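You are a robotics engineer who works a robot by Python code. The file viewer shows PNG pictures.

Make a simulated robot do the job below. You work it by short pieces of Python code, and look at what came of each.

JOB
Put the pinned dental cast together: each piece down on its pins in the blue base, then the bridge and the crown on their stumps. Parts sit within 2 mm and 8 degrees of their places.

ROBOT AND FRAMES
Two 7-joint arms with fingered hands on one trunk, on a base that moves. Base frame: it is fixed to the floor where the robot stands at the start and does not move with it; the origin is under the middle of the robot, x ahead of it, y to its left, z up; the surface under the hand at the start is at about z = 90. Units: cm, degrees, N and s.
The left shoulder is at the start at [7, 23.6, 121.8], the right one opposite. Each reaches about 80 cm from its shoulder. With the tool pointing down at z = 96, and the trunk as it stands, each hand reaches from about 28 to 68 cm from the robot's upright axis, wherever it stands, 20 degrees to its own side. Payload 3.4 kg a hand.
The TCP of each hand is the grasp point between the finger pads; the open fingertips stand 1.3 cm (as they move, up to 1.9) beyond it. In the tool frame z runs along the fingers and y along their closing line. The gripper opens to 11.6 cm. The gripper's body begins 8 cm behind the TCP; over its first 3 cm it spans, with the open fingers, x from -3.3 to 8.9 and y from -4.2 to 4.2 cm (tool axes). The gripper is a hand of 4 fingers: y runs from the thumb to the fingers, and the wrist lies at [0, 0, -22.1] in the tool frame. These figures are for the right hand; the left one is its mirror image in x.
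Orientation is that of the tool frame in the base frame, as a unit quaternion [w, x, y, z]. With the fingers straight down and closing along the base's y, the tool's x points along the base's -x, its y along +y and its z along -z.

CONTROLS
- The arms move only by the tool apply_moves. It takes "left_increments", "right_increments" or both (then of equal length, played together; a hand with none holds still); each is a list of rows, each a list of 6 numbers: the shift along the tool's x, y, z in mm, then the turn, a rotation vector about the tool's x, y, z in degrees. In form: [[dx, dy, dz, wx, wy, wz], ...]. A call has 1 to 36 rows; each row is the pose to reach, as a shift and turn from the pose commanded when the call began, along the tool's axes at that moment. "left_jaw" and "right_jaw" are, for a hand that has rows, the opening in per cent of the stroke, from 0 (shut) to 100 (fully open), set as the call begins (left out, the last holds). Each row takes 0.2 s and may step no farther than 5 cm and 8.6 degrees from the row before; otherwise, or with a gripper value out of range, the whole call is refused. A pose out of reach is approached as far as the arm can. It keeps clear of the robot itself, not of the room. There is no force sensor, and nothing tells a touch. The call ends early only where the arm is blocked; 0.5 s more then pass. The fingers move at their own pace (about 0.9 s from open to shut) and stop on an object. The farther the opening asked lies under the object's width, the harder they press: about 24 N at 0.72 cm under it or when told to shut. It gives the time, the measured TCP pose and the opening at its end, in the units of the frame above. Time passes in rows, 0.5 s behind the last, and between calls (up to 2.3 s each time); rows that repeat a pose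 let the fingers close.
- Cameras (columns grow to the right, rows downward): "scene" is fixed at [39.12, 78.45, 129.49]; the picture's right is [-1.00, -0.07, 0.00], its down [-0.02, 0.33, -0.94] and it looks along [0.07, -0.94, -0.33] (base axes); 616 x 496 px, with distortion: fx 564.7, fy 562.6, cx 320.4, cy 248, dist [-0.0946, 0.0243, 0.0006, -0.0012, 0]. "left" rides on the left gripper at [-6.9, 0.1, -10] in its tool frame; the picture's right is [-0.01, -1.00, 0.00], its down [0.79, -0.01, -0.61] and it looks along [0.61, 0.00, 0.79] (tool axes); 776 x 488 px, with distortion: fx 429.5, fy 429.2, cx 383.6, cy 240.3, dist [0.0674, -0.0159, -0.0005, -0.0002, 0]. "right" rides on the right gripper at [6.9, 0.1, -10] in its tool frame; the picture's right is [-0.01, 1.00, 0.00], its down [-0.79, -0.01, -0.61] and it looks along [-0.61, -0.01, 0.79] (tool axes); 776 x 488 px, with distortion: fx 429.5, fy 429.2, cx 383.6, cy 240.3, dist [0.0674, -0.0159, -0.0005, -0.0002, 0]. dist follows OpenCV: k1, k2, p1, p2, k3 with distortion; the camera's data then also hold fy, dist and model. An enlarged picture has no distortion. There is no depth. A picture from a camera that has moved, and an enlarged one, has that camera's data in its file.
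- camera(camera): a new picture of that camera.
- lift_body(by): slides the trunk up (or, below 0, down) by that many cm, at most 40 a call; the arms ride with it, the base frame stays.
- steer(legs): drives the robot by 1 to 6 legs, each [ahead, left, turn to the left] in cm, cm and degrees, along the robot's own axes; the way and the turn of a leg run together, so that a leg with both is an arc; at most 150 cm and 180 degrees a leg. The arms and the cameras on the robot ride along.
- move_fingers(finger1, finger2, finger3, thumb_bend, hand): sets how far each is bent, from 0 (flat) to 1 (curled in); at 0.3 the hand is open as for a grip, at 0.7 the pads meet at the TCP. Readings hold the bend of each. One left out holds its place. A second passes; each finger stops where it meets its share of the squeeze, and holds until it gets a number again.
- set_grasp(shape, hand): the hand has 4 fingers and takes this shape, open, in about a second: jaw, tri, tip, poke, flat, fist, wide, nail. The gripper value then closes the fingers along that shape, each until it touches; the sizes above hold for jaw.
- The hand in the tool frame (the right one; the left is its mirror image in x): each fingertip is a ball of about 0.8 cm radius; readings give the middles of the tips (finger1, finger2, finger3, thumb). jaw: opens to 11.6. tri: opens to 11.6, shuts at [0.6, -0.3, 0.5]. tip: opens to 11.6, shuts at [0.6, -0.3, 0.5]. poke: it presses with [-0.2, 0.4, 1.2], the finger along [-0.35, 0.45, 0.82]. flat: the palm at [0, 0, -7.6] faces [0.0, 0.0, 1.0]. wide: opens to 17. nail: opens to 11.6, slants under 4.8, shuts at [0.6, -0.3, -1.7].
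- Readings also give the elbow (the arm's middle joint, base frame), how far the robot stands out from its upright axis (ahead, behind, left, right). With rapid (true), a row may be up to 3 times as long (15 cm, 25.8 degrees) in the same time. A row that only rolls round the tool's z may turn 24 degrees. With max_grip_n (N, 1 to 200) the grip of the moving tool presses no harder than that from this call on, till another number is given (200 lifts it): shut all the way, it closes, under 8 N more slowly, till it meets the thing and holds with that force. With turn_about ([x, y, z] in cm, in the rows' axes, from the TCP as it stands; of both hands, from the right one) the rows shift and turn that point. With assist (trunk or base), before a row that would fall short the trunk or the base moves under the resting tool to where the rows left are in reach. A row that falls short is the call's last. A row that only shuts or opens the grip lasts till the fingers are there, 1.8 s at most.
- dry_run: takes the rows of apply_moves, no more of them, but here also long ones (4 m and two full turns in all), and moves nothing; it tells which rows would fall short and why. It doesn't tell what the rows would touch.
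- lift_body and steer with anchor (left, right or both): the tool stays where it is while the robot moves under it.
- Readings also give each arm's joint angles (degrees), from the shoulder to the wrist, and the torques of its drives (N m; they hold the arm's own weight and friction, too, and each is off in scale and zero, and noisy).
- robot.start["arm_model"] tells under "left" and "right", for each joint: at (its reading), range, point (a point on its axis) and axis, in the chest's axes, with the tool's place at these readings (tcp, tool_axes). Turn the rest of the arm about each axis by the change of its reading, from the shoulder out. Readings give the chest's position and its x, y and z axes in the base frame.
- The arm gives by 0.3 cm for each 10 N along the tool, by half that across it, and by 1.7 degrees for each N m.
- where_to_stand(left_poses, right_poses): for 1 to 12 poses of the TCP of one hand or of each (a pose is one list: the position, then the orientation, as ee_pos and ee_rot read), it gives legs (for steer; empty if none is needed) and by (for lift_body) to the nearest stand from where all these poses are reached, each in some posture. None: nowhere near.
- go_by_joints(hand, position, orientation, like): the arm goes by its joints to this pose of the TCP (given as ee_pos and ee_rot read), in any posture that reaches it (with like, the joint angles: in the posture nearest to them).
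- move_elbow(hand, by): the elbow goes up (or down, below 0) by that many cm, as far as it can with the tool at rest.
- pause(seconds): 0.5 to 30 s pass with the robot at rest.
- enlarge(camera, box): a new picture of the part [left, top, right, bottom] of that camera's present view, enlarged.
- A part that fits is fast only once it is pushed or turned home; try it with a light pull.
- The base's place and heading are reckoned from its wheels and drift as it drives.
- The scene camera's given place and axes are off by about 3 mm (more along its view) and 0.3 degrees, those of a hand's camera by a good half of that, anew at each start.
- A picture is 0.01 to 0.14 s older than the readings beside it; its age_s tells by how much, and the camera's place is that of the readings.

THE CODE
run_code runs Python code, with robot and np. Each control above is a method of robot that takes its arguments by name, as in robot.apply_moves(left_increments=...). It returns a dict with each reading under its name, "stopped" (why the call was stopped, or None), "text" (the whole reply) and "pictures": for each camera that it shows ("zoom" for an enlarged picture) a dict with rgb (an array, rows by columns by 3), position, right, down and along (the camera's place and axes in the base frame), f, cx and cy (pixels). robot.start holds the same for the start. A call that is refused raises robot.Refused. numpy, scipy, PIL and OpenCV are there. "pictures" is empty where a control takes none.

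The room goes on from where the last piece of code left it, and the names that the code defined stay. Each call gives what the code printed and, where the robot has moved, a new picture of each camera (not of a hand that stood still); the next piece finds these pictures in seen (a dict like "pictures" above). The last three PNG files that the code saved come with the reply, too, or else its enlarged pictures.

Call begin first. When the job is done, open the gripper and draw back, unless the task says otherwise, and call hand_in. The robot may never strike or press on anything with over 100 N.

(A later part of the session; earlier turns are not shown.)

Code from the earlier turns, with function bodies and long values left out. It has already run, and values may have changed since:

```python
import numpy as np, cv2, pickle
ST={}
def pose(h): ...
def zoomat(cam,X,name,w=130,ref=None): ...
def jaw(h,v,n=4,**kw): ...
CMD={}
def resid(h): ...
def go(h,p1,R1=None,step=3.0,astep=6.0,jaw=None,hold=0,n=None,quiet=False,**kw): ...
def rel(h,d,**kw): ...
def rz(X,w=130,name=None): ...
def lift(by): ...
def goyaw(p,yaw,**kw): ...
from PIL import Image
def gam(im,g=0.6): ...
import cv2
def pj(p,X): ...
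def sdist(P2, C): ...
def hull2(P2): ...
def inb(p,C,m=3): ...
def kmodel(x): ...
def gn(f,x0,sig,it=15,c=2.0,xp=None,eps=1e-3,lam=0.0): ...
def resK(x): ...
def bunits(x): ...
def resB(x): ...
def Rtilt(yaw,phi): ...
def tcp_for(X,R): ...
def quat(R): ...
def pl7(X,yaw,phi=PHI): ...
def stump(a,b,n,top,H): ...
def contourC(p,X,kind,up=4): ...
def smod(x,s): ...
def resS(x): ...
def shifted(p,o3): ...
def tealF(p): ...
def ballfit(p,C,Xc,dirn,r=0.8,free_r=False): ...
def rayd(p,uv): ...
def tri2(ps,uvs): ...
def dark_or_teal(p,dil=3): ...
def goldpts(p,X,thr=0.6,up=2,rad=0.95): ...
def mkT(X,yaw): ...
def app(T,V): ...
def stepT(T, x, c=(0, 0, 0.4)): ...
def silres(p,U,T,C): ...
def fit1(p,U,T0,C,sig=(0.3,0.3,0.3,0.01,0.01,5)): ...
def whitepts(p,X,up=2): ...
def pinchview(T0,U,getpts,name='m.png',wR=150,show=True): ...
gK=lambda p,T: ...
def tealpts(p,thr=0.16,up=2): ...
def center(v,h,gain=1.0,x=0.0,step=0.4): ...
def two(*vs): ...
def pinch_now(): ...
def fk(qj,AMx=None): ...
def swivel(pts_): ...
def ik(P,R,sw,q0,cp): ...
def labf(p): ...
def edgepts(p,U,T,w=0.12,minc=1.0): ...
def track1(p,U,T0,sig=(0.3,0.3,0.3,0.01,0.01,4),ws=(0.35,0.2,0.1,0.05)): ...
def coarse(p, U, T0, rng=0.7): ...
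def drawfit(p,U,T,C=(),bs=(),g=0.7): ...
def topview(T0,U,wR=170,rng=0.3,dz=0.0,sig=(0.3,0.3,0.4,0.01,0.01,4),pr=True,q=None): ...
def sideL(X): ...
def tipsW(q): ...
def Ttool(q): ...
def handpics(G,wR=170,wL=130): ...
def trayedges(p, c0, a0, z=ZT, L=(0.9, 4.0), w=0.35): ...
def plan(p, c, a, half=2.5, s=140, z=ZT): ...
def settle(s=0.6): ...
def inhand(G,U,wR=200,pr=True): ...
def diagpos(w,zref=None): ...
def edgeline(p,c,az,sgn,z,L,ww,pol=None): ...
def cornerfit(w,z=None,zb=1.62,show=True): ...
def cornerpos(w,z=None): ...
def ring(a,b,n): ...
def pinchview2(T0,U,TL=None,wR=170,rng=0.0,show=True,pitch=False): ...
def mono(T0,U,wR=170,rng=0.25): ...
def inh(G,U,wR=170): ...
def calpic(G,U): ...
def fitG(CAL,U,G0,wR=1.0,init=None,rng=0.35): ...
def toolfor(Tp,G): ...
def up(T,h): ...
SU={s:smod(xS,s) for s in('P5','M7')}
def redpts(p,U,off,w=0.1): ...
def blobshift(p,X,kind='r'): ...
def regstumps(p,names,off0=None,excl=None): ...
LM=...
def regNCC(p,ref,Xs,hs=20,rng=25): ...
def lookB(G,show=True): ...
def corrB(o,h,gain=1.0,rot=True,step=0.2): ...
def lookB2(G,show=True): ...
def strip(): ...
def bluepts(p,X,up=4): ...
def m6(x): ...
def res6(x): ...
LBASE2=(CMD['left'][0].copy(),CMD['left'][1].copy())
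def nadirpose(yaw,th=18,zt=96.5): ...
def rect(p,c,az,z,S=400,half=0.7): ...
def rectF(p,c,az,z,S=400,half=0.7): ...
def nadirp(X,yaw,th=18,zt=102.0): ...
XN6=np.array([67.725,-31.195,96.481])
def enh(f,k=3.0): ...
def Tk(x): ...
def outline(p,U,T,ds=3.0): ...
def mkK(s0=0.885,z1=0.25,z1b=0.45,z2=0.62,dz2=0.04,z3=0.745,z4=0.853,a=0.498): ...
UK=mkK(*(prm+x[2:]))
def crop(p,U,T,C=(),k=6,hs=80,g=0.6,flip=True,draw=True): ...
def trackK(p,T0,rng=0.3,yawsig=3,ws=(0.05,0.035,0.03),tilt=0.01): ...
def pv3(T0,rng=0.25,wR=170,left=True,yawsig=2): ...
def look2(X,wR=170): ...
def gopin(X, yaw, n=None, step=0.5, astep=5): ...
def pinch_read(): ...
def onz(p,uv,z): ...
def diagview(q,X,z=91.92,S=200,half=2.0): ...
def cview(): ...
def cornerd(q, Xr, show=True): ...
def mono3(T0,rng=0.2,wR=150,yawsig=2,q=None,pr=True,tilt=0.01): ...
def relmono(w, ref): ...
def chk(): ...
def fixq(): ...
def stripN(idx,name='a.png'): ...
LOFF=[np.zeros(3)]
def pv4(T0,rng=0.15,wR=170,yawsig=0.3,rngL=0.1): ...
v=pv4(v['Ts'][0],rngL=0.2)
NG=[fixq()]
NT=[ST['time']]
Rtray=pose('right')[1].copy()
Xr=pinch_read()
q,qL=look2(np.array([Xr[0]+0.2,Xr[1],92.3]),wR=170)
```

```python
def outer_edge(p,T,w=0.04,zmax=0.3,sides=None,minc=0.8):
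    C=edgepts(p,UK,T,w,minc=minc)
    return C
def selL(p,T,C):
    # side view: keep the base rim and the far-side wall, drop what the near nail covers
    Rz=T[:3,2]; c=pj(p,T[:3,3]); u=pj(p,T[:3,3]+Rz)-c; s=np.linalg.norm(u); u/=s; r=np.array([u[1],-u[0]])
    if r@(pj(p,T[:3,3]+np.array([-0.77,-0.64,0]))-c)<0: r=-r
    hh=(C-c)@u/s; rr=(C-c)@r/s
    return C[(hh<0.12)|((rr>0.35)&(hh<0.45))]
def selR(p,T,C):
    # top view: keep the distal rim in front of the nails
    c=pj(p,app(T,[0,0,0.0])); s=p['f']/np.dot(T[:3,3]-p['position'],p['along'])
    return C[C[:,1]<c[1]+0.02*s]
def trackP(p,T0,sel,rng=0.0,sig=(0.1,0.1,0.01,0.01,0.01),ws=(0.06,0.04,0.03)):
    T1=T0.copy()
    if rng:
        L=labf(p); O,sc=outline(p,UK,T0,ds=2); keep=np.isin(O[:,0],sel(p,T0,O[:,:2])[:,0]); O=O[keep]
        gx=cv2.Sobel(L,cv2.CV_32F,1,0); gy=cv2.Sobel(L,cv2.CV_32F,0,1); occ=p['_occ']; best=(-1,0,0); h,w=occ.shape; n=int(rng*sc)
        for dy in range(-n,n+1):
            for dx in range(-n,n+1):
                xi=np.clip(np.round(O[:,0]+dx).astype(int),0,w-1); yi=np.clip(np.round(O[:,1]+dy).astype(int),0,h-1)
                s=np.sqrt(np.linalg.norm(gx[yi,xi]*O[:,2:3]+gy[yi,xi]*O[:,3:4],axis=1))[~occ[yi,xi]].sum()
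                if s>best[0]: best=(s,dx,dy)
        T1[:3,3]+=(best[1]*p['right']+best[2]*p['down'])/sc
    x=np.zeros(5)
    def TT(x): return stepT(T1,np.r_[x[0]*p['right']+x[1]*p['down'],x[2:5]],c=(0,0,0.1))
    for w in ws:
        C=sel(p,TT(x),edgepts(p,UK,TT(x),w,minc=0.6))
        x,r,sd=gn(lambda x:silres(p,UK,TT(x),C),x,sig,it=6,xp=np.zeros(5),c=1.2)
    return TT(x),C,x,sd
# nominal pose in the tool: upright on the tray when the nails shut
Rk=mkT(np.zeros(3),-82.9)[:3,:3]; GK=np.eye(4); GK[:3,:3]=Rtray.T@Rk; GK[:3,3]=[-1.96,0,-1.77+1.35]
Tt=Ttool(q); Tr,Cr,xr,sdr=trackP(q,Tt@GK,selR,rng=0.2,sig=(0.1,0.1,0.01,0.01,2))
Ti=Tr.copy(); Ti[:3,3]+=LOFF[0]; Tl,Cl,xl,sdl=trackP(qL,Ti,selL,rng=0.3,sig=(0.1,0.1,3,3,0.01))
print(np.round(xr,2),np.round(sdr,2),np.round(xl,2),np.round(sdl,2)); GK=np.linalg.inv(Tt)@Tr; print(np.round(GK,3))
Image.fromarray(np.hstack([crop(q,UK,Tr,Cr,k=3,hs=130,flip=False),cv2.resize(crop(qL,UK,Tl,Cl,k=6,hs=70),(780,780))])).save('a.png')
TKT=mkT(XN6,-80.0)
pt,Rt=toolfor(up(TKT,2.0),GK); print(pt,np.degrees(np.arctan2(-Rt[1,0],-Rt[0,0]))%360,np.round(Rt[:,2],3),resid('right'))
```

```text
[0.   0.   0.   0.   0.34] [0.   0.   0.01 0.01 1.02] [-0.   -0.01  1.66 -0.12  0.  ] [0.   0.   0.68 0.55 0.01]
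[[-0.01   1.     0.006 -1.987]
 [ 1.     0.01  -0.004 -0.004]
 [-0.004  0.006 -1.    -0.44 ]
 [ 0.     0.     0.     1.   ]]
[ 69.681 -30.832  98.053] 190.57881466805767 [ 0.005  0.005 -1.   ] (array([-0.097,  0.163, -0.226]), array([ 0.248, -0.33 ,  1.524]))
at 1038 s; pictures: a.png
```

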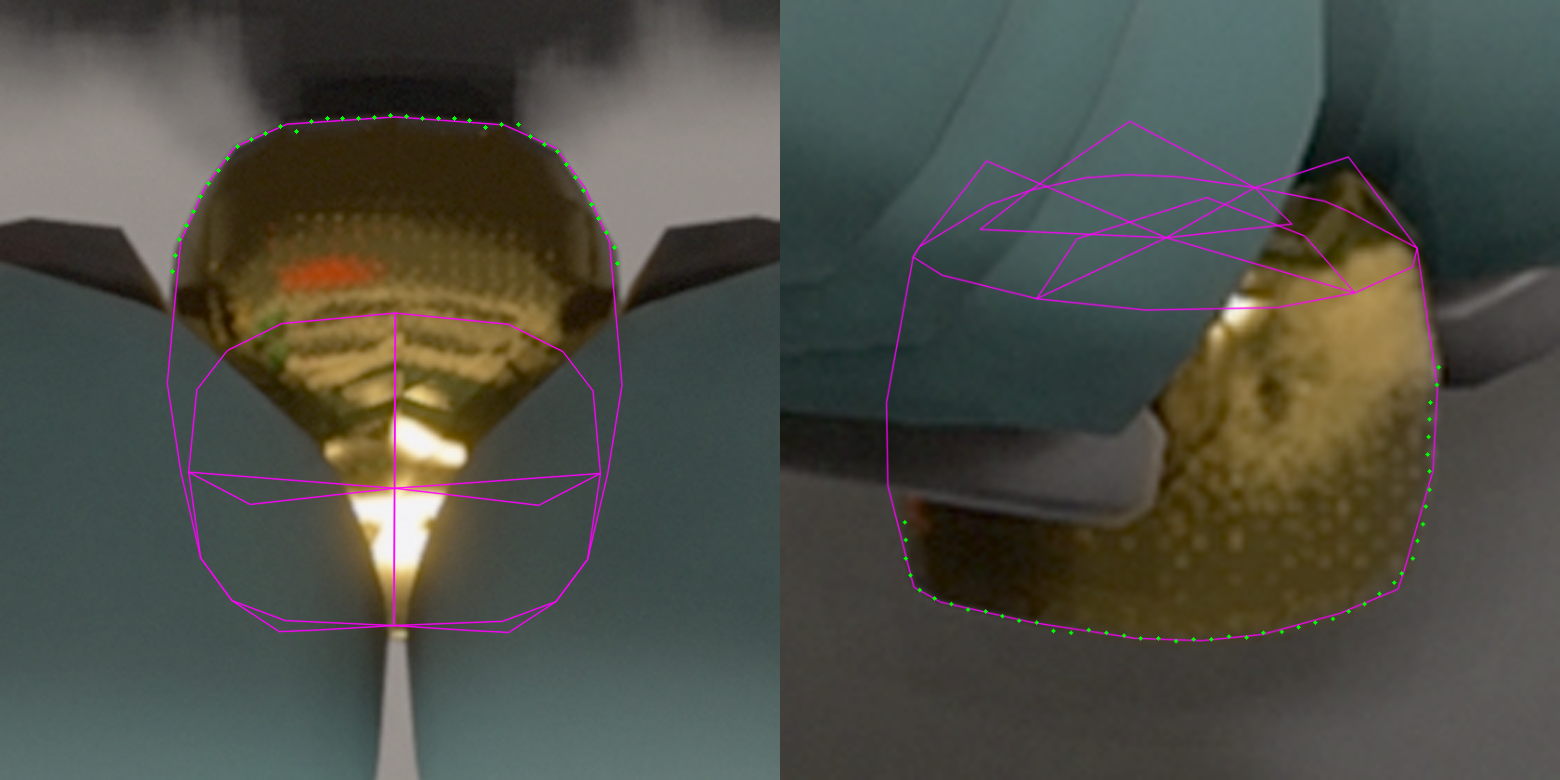

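```python
def slip():
    p=fixq(); NG.append(p); NT.append(ST['time'])
    def prof(p):
        f=p['rgb'].astype(np.float32); return f
    a=NG[3]['rgb']; b=p['rgb']
    m=lambda im:(tealF(dict(rgb=im))<0.1)
    return p
def goldfrac(p):
    f=p['rgb'][190:250,340:430].astype(np.float32); return float((((f[...,0]-f[...,2])/(f.sum(-1)/3+8))>0.4).mean())
legs=[([57.6,17.0,92.9],187.5),([60.0,-5.0,93.8],188.5),([63.0,-16.0,99.3],189.1),([69.3,-31.0,99.3],189.1)]
for p_,y_ in legs:
    goyaw(np.array(p_),y_,step=1.6,quiet=True); p=fixq(); NG.append(p); NT.append(ST['time']); g=goldfrac(p)
    print(pose('right')[0],'gold %.2f'%g)
    if g<0.5: break
stripN(range(3,len(NG)))
```

```text
[57.53 17.06 92.71] gold 1.00
[60.34 -4.89 93.77] gold 1.00
[ 63.72 -15.64  98.93] gold 1.00
[ 70.58 -30.67  99.16] gold 1.00
at 1048 s; pictures: scene, right, a.png
```

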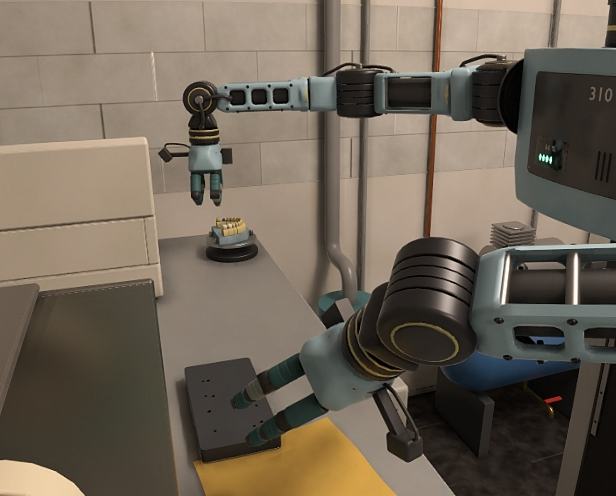

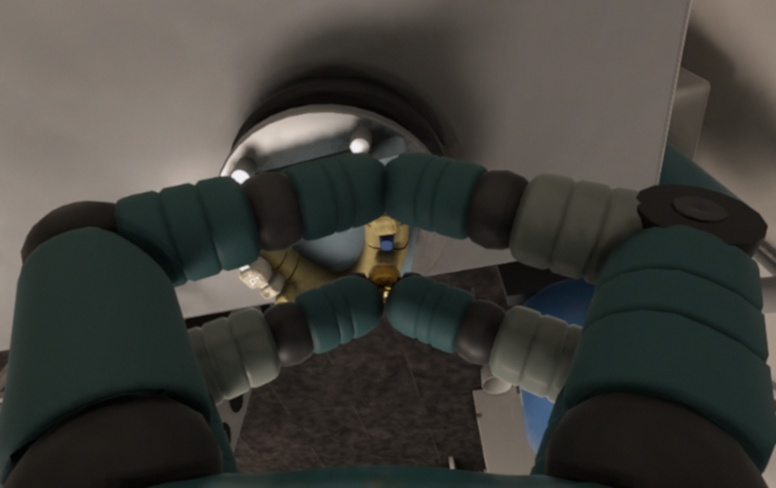

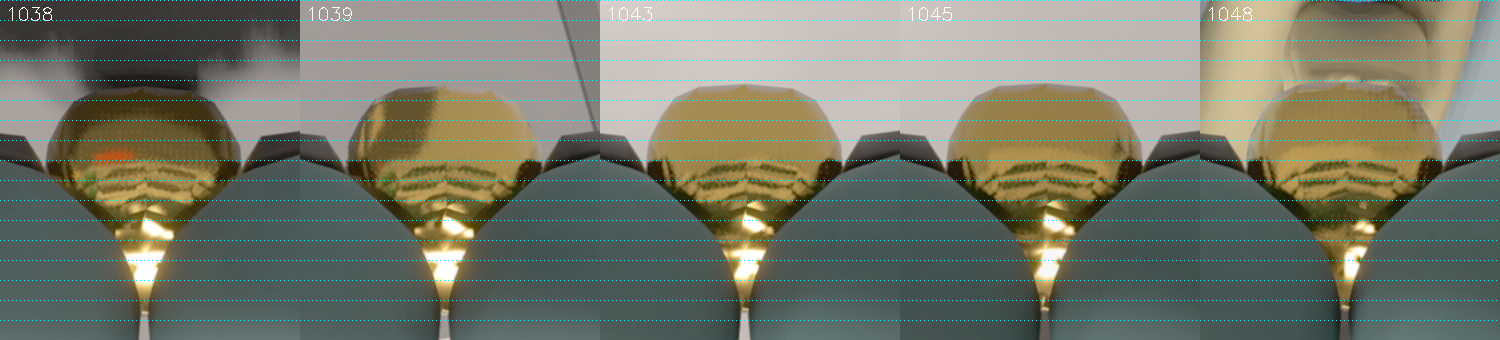

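```python
print(resid('right'),ST['right_joint angles'],ST['chest position'])
RL=LBASE2[1]
go('left',np.array([46.0,22.0,101.0]),RL,step=4,quiet=True)
go('left',np.array([50.0,-6.0,101.0]),RL,step=4,quiet=True)
go('left',LBASE2[0]+[0,0,1.3],RL,step=2,quiet=True); settle(0.5)
print(pose('left')[0],pose('right')[0],resid('right'))
P,R=pose('right'); Tt=np.eye(4); Tt[:3,:3]=R; Tt[:3,3]=P
q=rz(XN6+[0,0,1.2],170); qL=zoomat('left',XN6+[0,0,1.4],None,w=130)
Image.fromarray(np.hstack([gam(q['rgb'],0.7),gam(qL['rgb'],0.7)[::-1,::-1]])).save('m.png'); print((Tt@GK)[:3,3]-XN6)
```

```text
(array([ 1.28,  0.33, -0.14]), array([ 0.361, -0.201,  0.998])) [85.1, 60.2, -85.0, 46.2, -92.0, 88.5, -91.5] [0.94, 0.9, 123.38]
[ 50.95  -9.84 100.63] [ 70.45 -30.68  99.32] (array([1.15, 0.32, 0.02]), array([ 0.247, -0.21 ,  0.998]))
[0.767 0.169 3.271]
at 1053 s; pictures: scene, left, m.png
```

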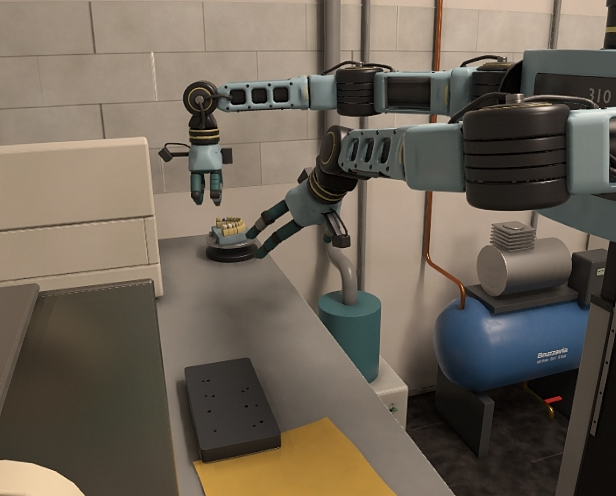

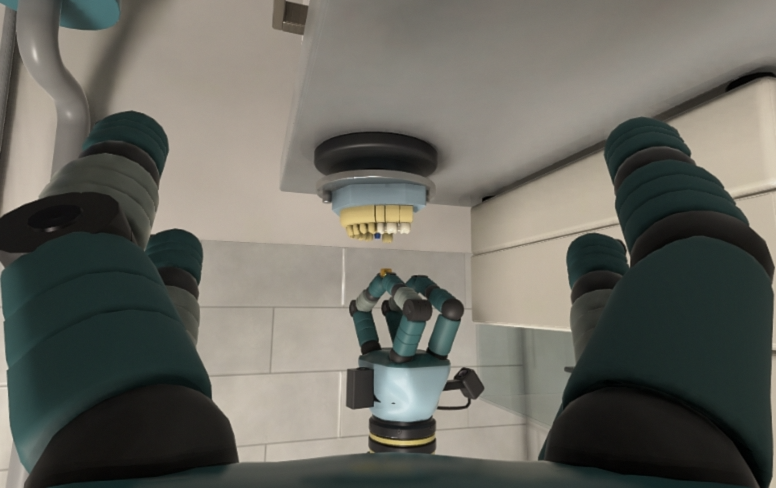

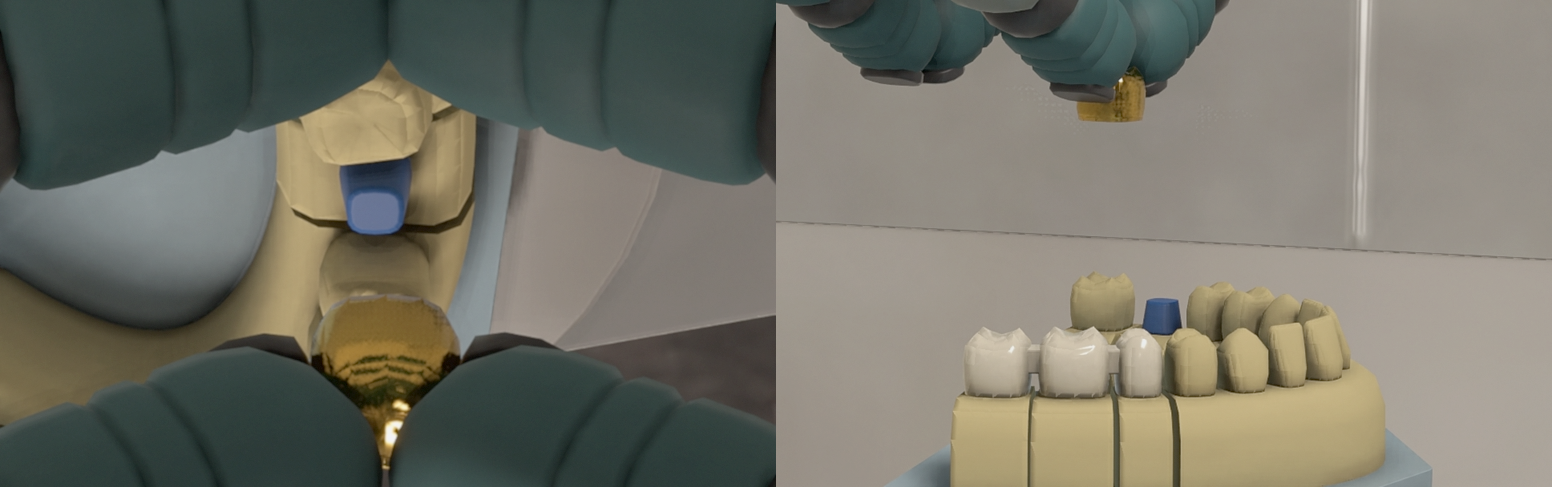

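```python
print(np.round(LM,2) if not isinstance(LM,list) else np.round(np.array(LM),2))
EBL=np.array([np.cos(np.radians(100)),np.sin(np.radians(100)),0]); EMD=np.array([np.cos(np.radians(10)),np.sin(np.radians(10)),0])
SN=SU['N6']
def regblue(p,mode):
    X=XN6+[0,0,0.35]; C=bluepts(p,X)[::3]; sc=np.dot(X-p['position'],p['along'])/p['f']
    P2=pj(p,SN); d=(C.max(0)+C.min(0))/2-(P2.max(0)+P2.min(0))/2
    if mode=='top':   # mesial end and both sides
        d[1]=C[:,1].max()-P2[:,1].max(); C=C[C[:,1]>C[:,1].min()+0.12/sc]
    if mode=='strip':
        xl=C[C[:,0]<C[:,0].min()+2]; xr=C[C[:,0]>C[:,0].max()-2]; d[1]=0; C=np.vstack([xl,xr])
    if mode=='side':  # picture is upside down: top of the stump is at the bottom
        d[1]=C[:,1].max()-P2[:,1].max(); C=C[C[:,1]>C[:,1].min()+0.1/sc]
    x=d*sc
    if mode!='strip':
        f=lambda x:sdist(pj(p,SN+x[0]*p['right']+x[1]*p['down']),C)*sc/0.01
        x,r,sd=gn(f,x,(0.5,0.5),it=8,xp=x.copy(),c=1.5)
    off=x[0]*p['right']+x[1]*p['down']; return shifted(p,off),x,C
def drawS(im,p,C=()):
    cv2.polylines(im,[np.round(hull2(pj(p,SN))*16).astype(np.int32)],True,(0,255,255),1,cv2.LINE_AA,4)
    for u in C: im[int(round(u[1])),int(round(u[0]))]=(255,0,0)
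    return im
REFK,xk,Ck=regblue(qL,'side'); qr,xq,Cq=regblue(q,'top'); print(xk,xq)
def solveK(qr,qLr,Tr,Tl):
    a=app(Tr,[0,0,0.05]); b=app(Tl,[0,0,0.05]); dl=rayd(qLr,pj(qLr,b)); dr=rayd(qr,pj(qr,a))
    n=np.cross(dr,[0,0,1.0]); X=qLr['position']+dl*((qr['position']-qLr['position'])@n)/(dl@n)
    gap=np.cross(np.cross(dr,X-qr['position']),dr); X=X-[0,0,0.05]
    e=X-XN6; return np.array([e@EMD,e@EBL,e[2]]),np.linalg.norm(gap)*np.sign(gap[2]),X
Tt=Ttool(q); Tr,Cr,xr,sdr=trackP(q,Tt@GK,selR,rng=0.04,sig=(0.03,0.03,0.01,0.01,0.5),ws=(0.03,0.025))
Tr[:3,3]+=qr['position']-q['position']
Tl,Cl,xl,sdl=trackP(REFK,Tr,selL,rng=0.45,sig=(0.1,0.1,3,3,0.01))
e,gap,X=solveK(qr,REFK,Tr,Tl); print('MD,BL,h',np.round(e,3),'gap %.3f'%gap,'tilt',np.round(xl[2:4],1),'yaw %.1f'%np.degrees(np.arctan2(Tr[1,0],Tr[0,0])),np.round(Tr[:3,2],3))
a=drawS(drawfit(qr,UK[:1],Tr,Cr),qr,Cq); b=drawS(drawfit(REFK,UK[:1],Tl,Cl),REFK,Ck)
Image.fromarray(np.hstack([cv2.resize(a[40:,150:620],None,fx=2,fy=2,interpolation=cv2.INTER_CUBIC),cv2.resize(b[::-1,::-1][40:,150:620],None,fx=2,fy=2,interpolation=cv2.INTER_CUBIC)])).save('m.png')
```

```text
[[ 66.04 -24.78  95.38]
 [ 63.95 -26.72  95.33]
 [ 63.55 -28.08  96.88]
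 [ 63.65 -28.79  96.88]]
[0.046 0.003] [-0.121  0.157]
MD,BL,h [ 1.006 -0.094  3.254] gap 0.025 tilt [0.5 0.3] yaw -80.5 [ 0.001 -0.     1.   ]
at 1053 s; pictures: m.png
```

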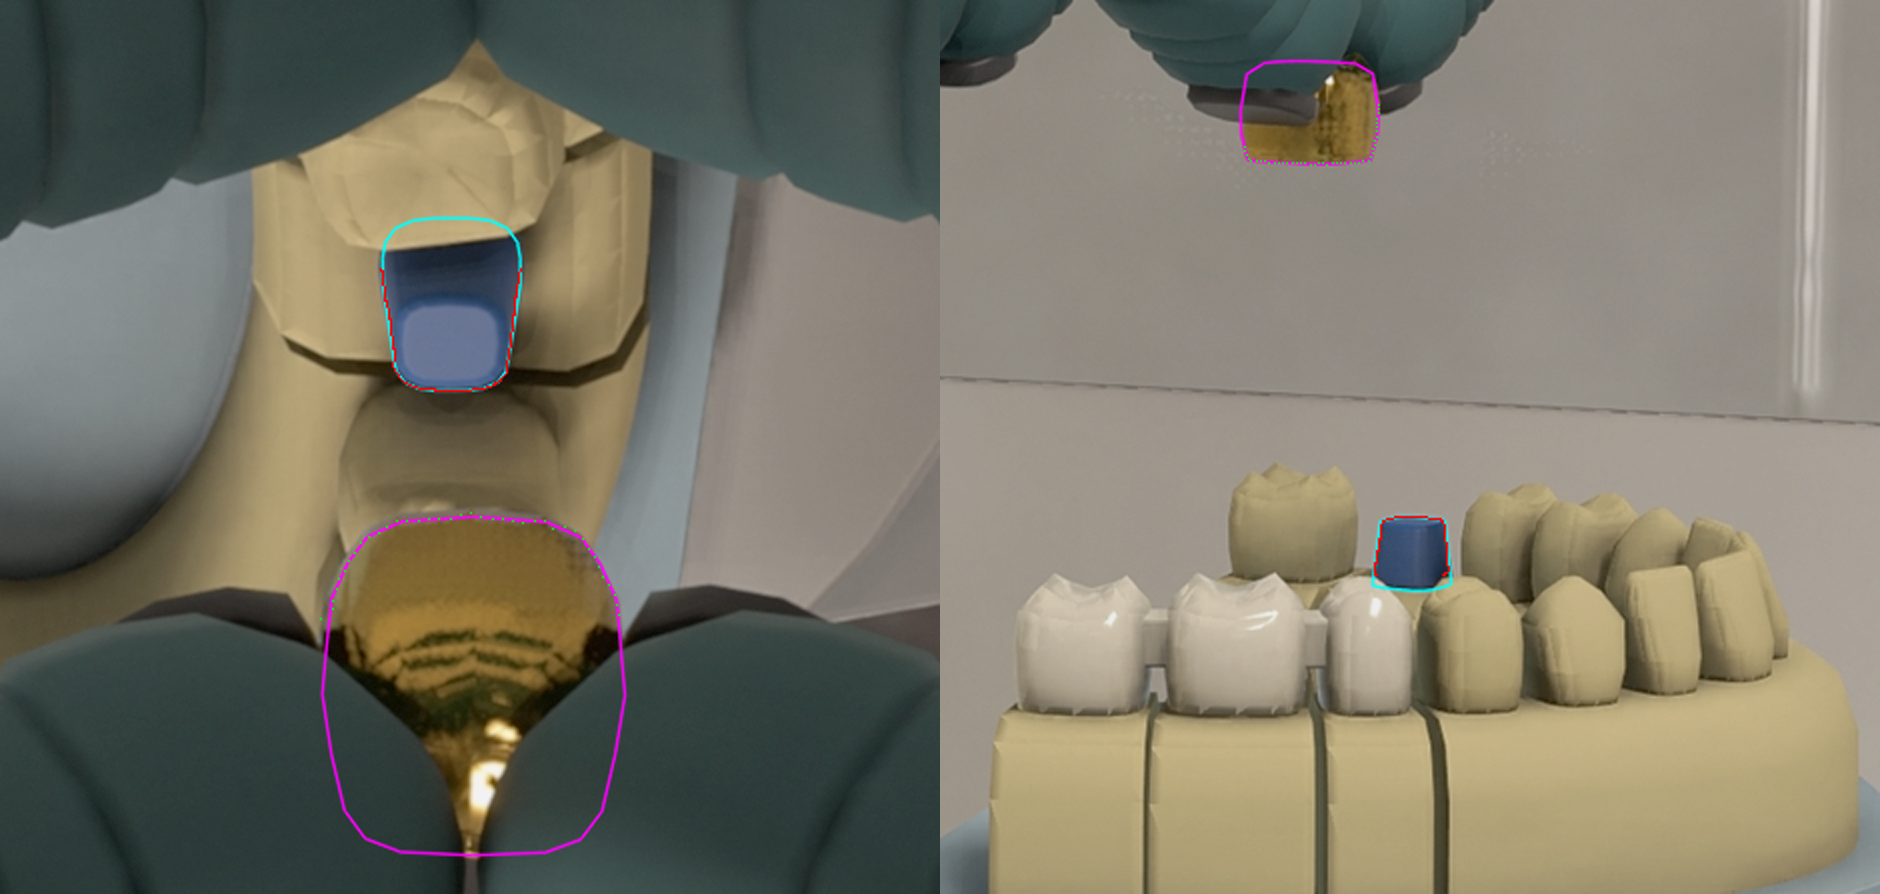

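```python
rel('left',[0,0,1.8],step=1.0,quiet=True)
rel('right',-e[0]*EMD-e[1]*EBL+np.array([0,0,-0.9]),step=0.4,quiet=True)
rel('right',np.array([0,0,-1.0]),step=0.3,quiet=True); settle(0.5)
def lookK(mode='top',newref=False,rngL=0.2,tilt=2):
    global REFK,GK
    q=rz(XN6+[0,0,0.6],150); qL=zoomat('left',XN6+[0,0,0.6],None,w=130)
    if newref: REFK,xk,Ck=regblue(qL,'side'); qLr=REFK; inf=''
    else: qLr,nL,sp=regNCC(qL,REFK,LMK,hs=16,rng=30); Ck=(); inf='nL %d %.3f'%(nL,sp)
    Tt=Ttool(q); Tr,Cr,xr,sdr=trackP(q,Tt@GK,selR,rng=0.03,sig=(0.03,0.03,0.01,0.01,0.3),ws=(0.03,0.025))
    Cq=()
    if mode: qr,xq,Cq=regblue(q,mode)
    else: qr=shifted(q,ROFF[0])
    ROFF[0]=q['position']-qr['position']
    Tr[:3,3]+=qr['position']-q['position']
    Ti=Tr.copy()
    if EPRED[0] is not None: Ti[:3,3]=XN6+EPRED[0][0]*EMD+EPRED[0][1]*EBL+[0,0,EPRED[0][2]]
    Tl,Cl,xl,sdl=trackP(qLr,Ti,selL,rng=rngL,sig=(0.1,0.1,tilt,tilt,0.01))
    e,gap,X=solveK(qr,qLr,Tr,Tl); print('MD,BL,h',np.round(e,3),'gap %.3f'%gap,'tilt',np.round(xl[2:4],1),'yaw %.1f'%np.degrees(np.arctan2(Tr[1,0],Tr[0,0])),np.round(Tr[:3,2],3),inf,'t',ST['time'])
    a=drawS(drawfit(qr,UK[:1],Tr,Cr),qr,Cq); b=drawS(drawfit(qLr,UK[:1],Tl,Cl),qLr,Ck); b0=gam(qLr['rgb'],0.7)
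    cz=lambda im:cv2.resize(im[::-1,::-1][170:320,255:520],(795,450),interpolation=cv2.INTER_CUBIC)
    Image.fromarray(np.hstack([cv2.resize(a[20:470,150:620],None,fx=2,fy=2,interpolation=cv2.INTER_CUBIC),np.vstack([cz(b),cz(b0)])])).save('m.png')
    return dict(e=e,q=q,qr=qr,qL=qLr,Tr=Tr,Tl=Tl)
ROFF=[np.zeros(3)]; EPRED=[None]
LMK=list(LM)+[np.array([66.6,-31.4,96.8]),np.array([65.6,-31.4,96.8])]
o=lookK('top',newref=True,rngL=0.3)
```

```text
MD,BL,h [-0.013  0.11   1.304] gap 0.042 tilt [ 0.8 -0.2] yaw -80.3 [0.002 0.001 1.   ]  t 1057.4
at 1057 s; pictures: scene, right, left, m.png
```

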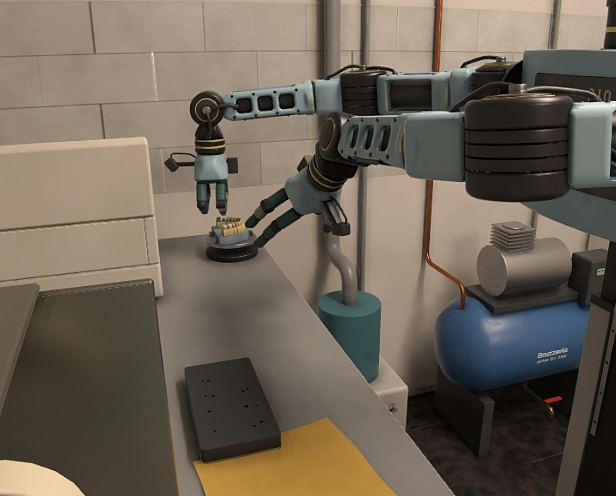

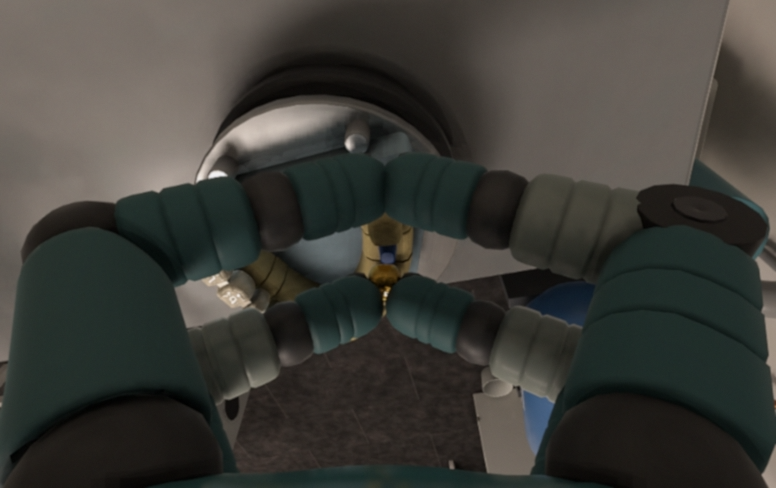

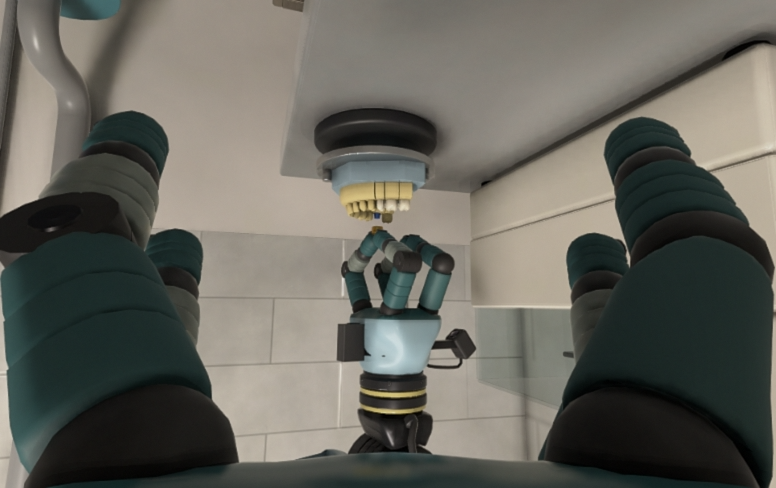

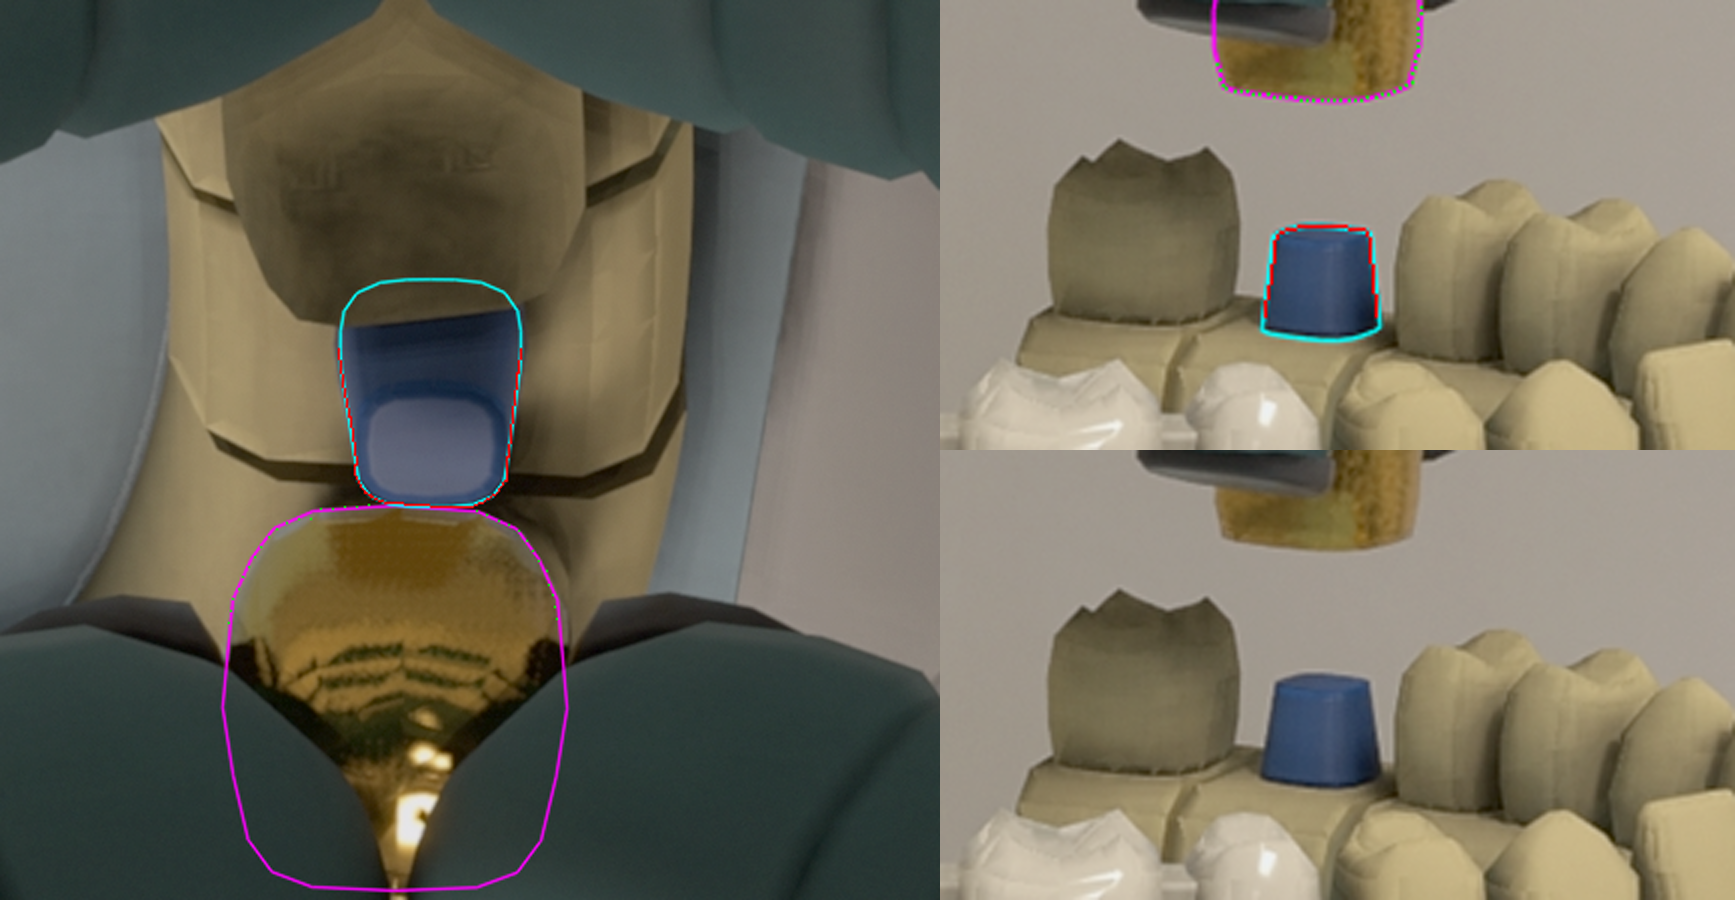

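```python
REFR2=o['qr']; e=o['e']
rel('right',-0.055*EBL+np.array([0,0,-0.25]),step=0.3,quiet=True); settle(0.5)
EPRED[0]=np.array([0,0,1.05])
o=lookK('strip')
```

```text
MD,BL,h [-0.032 -0.055  1.136] gap -0.076 tilt [ 0.8 -0.2] yaw -80.4 [0. 0. 1.] nL 6 0.011 t 1058.5
at 1059 s; pictures: scene, m.png
```

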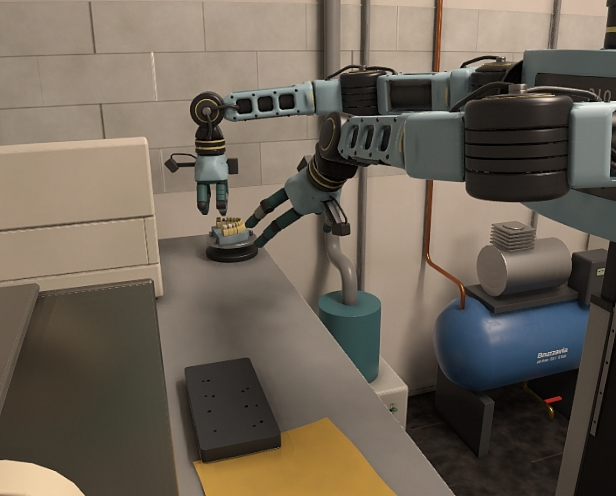

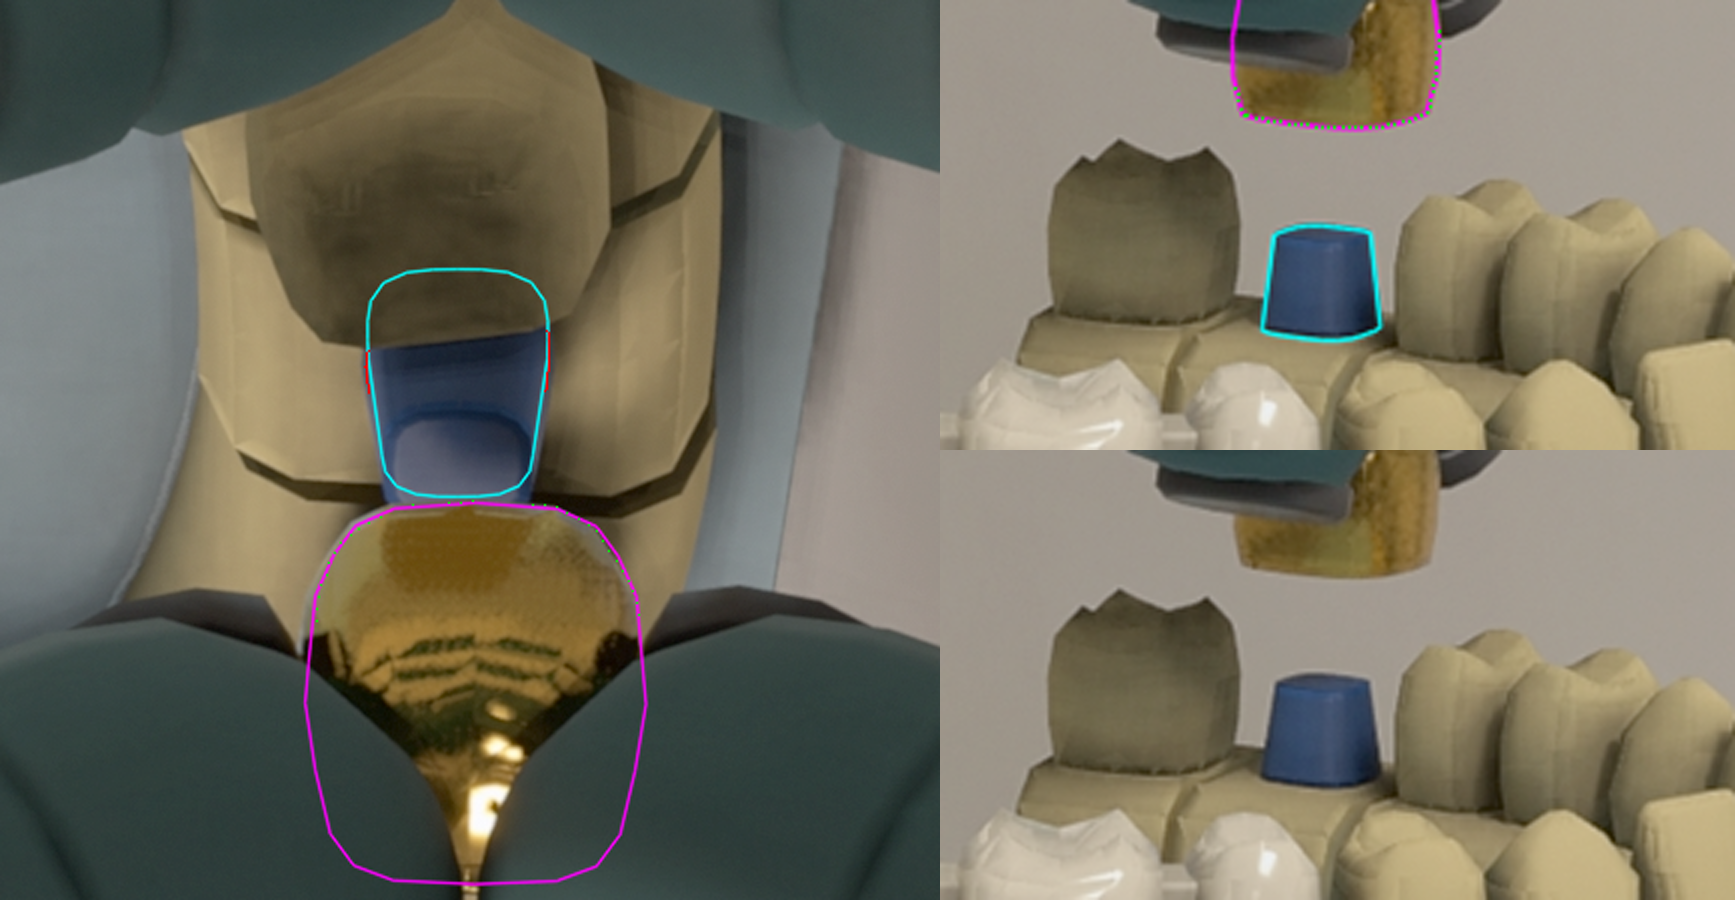

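```python
RM2=[XN6+np.array([0,0,-0.1])+a*EMD+b*EBL for a,b in ((-0.55,0.62),(-0.55,-0.62),(0.6,0.62),(0.6,-0.6))]+[XN6+0.8*EMD+np.array([0,0,0.8])+b*EBL for b in (0.3,-0.3)]
def nailmid(q):
    # lateral middle of the crown from the two pads that hold it
    P,R,tw,dw=tipsW(q); Ct=tealpts(q); bs=[ballfit(q,Ct,tw[i],dw[i]) for i in(0,1)]; return (bs[0][0]+bs[1][0])/2
rel('right',0.04*EMD+0.015*EBL+np.array([0,0,-0.12]),step=0.3,quiet=True); settle(0.5)
EPRED[0]=np.array([0,0,1.02])
o=lookK('strip'); print(nailmid(o['qr']),pj(o['qr'],app(o['Tr'],[0,0,1.3])))
```

```text
MD,BL,h [-0.03   0.069  0.993] gap -0.072 tilt [0.9 0. ] yaw -80.3 [0.003 0.002 1.   ] nL 6 0.008 t 1059.7
[358.501 460.46 ] [361.708 467.645]
at 1060 s; pictures: scene, m.png
```

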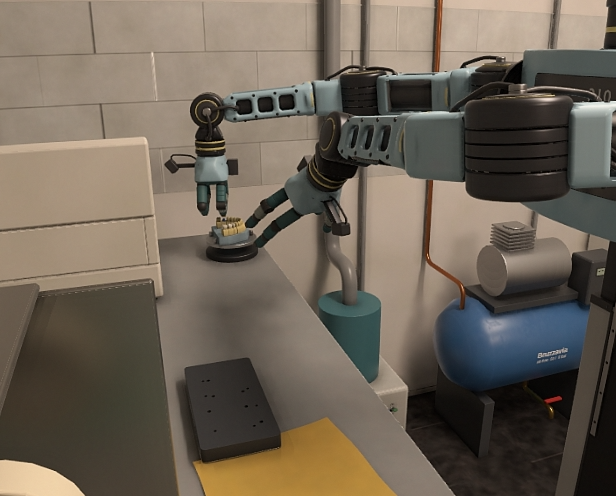

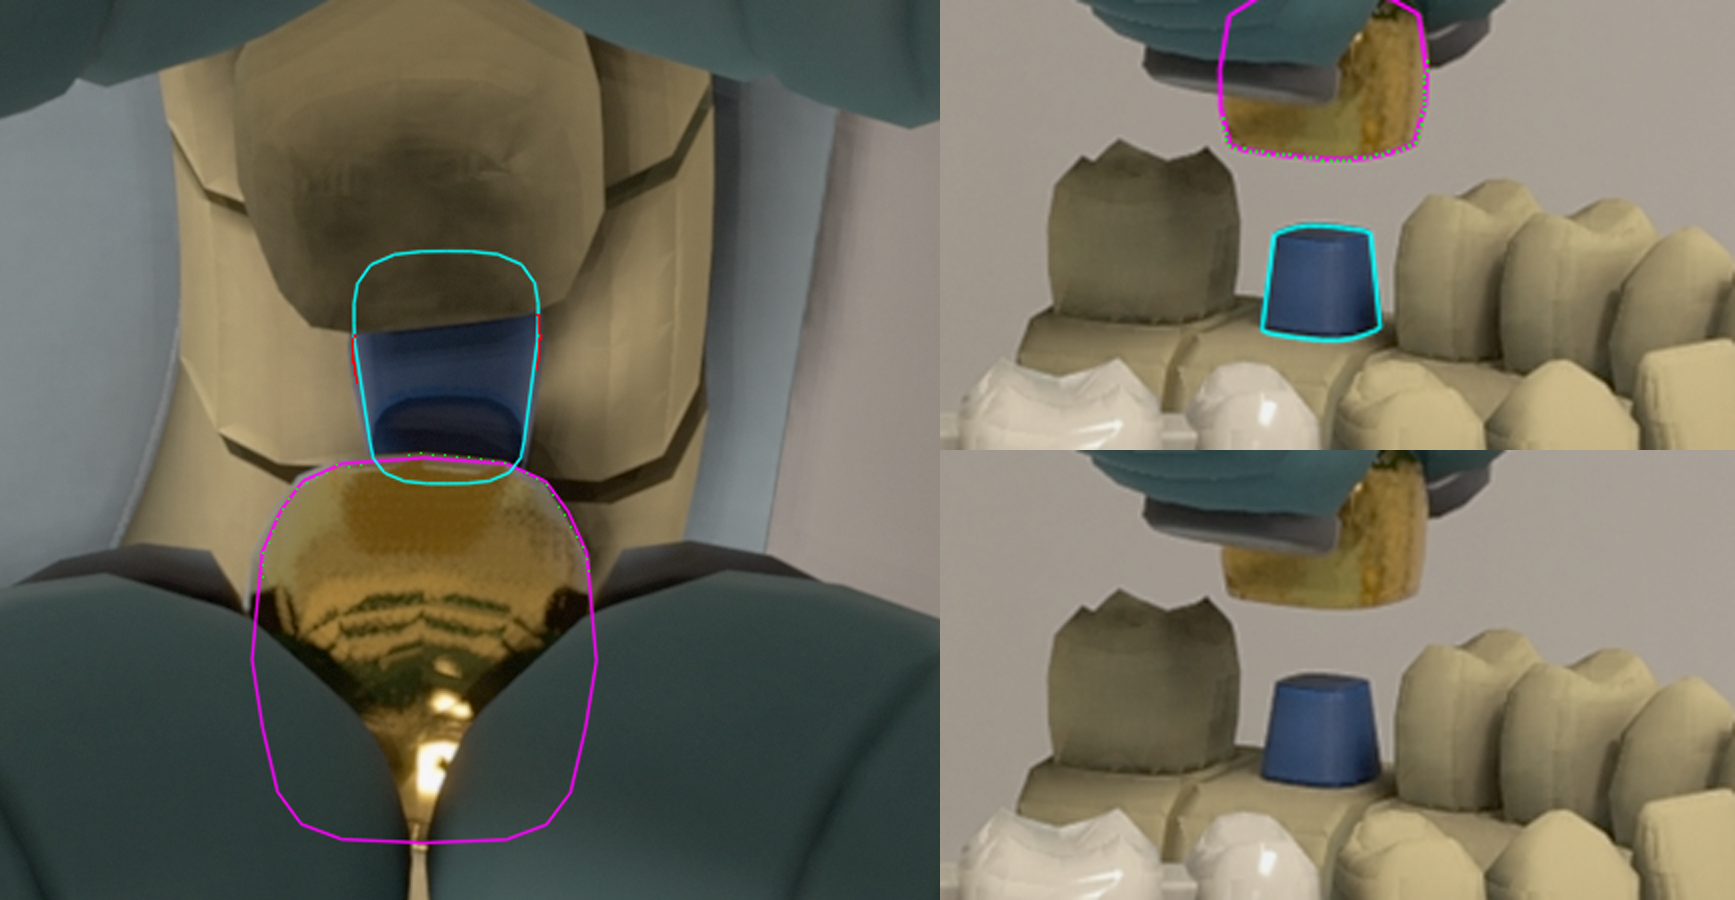

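```python
rel('right',0.05*EMD-0.008*EBL+np.array([0,0,-0.05]),step=0.3,quiet=True); settle(0.5)
EPRED[0]=np.array([0,0,0.95])
def lk(mode='strip',**k):
    o=lookK(mode,**k); m=nailmid(o['qr']); c=pj(o['qr'],app(o['Tr'],[0,0,1.3])); s=o['qr']['f']/np.dot(app(o['Tr'],[0,0,1.3])-o['qr']['position'],o['qr']['along'])
    db=-(m[0]-c[0])/s; e=o['e']+np.array([-db*0.577,db,0]); print('with pads centre: MD,BL,h',np.round(e,3)); o['e2']=e; return o
o=lk()
```

```text
MD,BL,h [-0.052 -0.001  0.866] gap -0.047 tilt [1.  0.2] yaw -80.4 [0.001 0.001 1.   ] nL 6 0.003 t 1060.7
with pads centre: MD,BL,h [-0.062  0.015  0.866]
at 1061 s; pictures: scene, m.png
```

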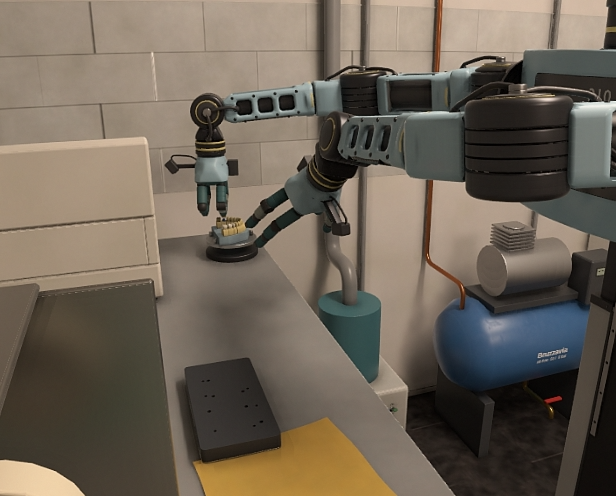

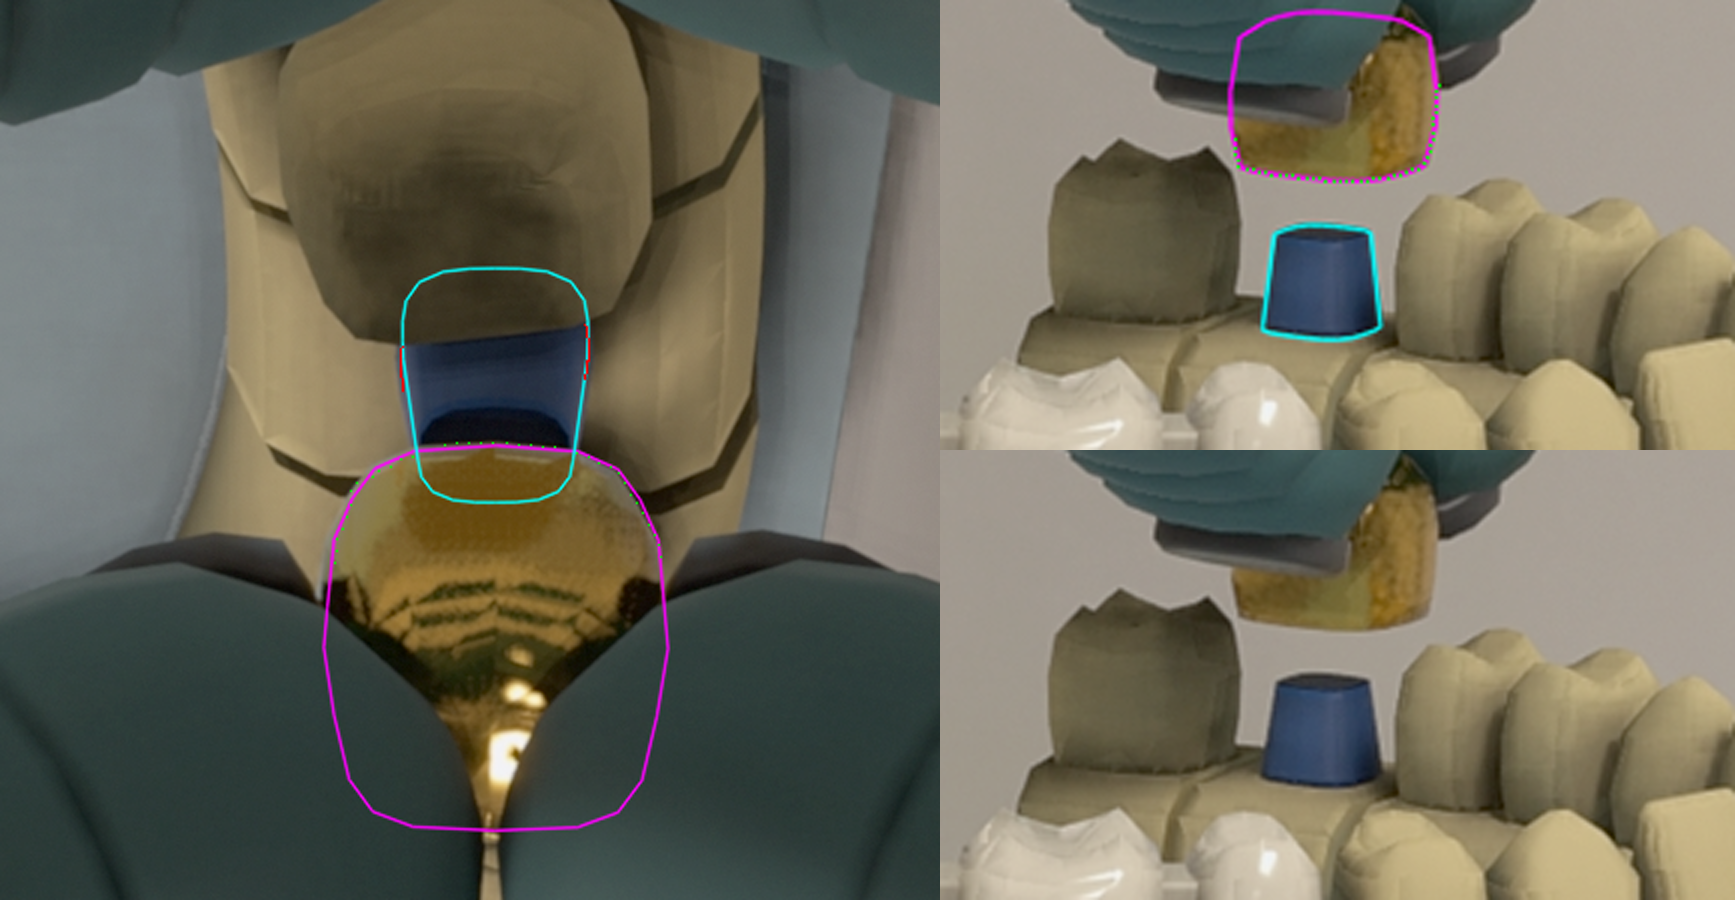

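```python
rel('right',0.05*EMD-0.006*EBL,step=0.3,quiet=True); settle(0.5)
EPRED[0]=np.array([0,0,0.87]); o=lk()
```

```text
MD,BL,h [0.029 0.035 0.925] gap -0.067 tilt [ 1.  -0.1] yaw -80.4 [0.002 0.003 1.   ] nL 6 0.006 t 1061.6
with pads centre: MD,BL,h [0.02  0.051 0.925]
at 1062 s; pictures: scene, m.png
```

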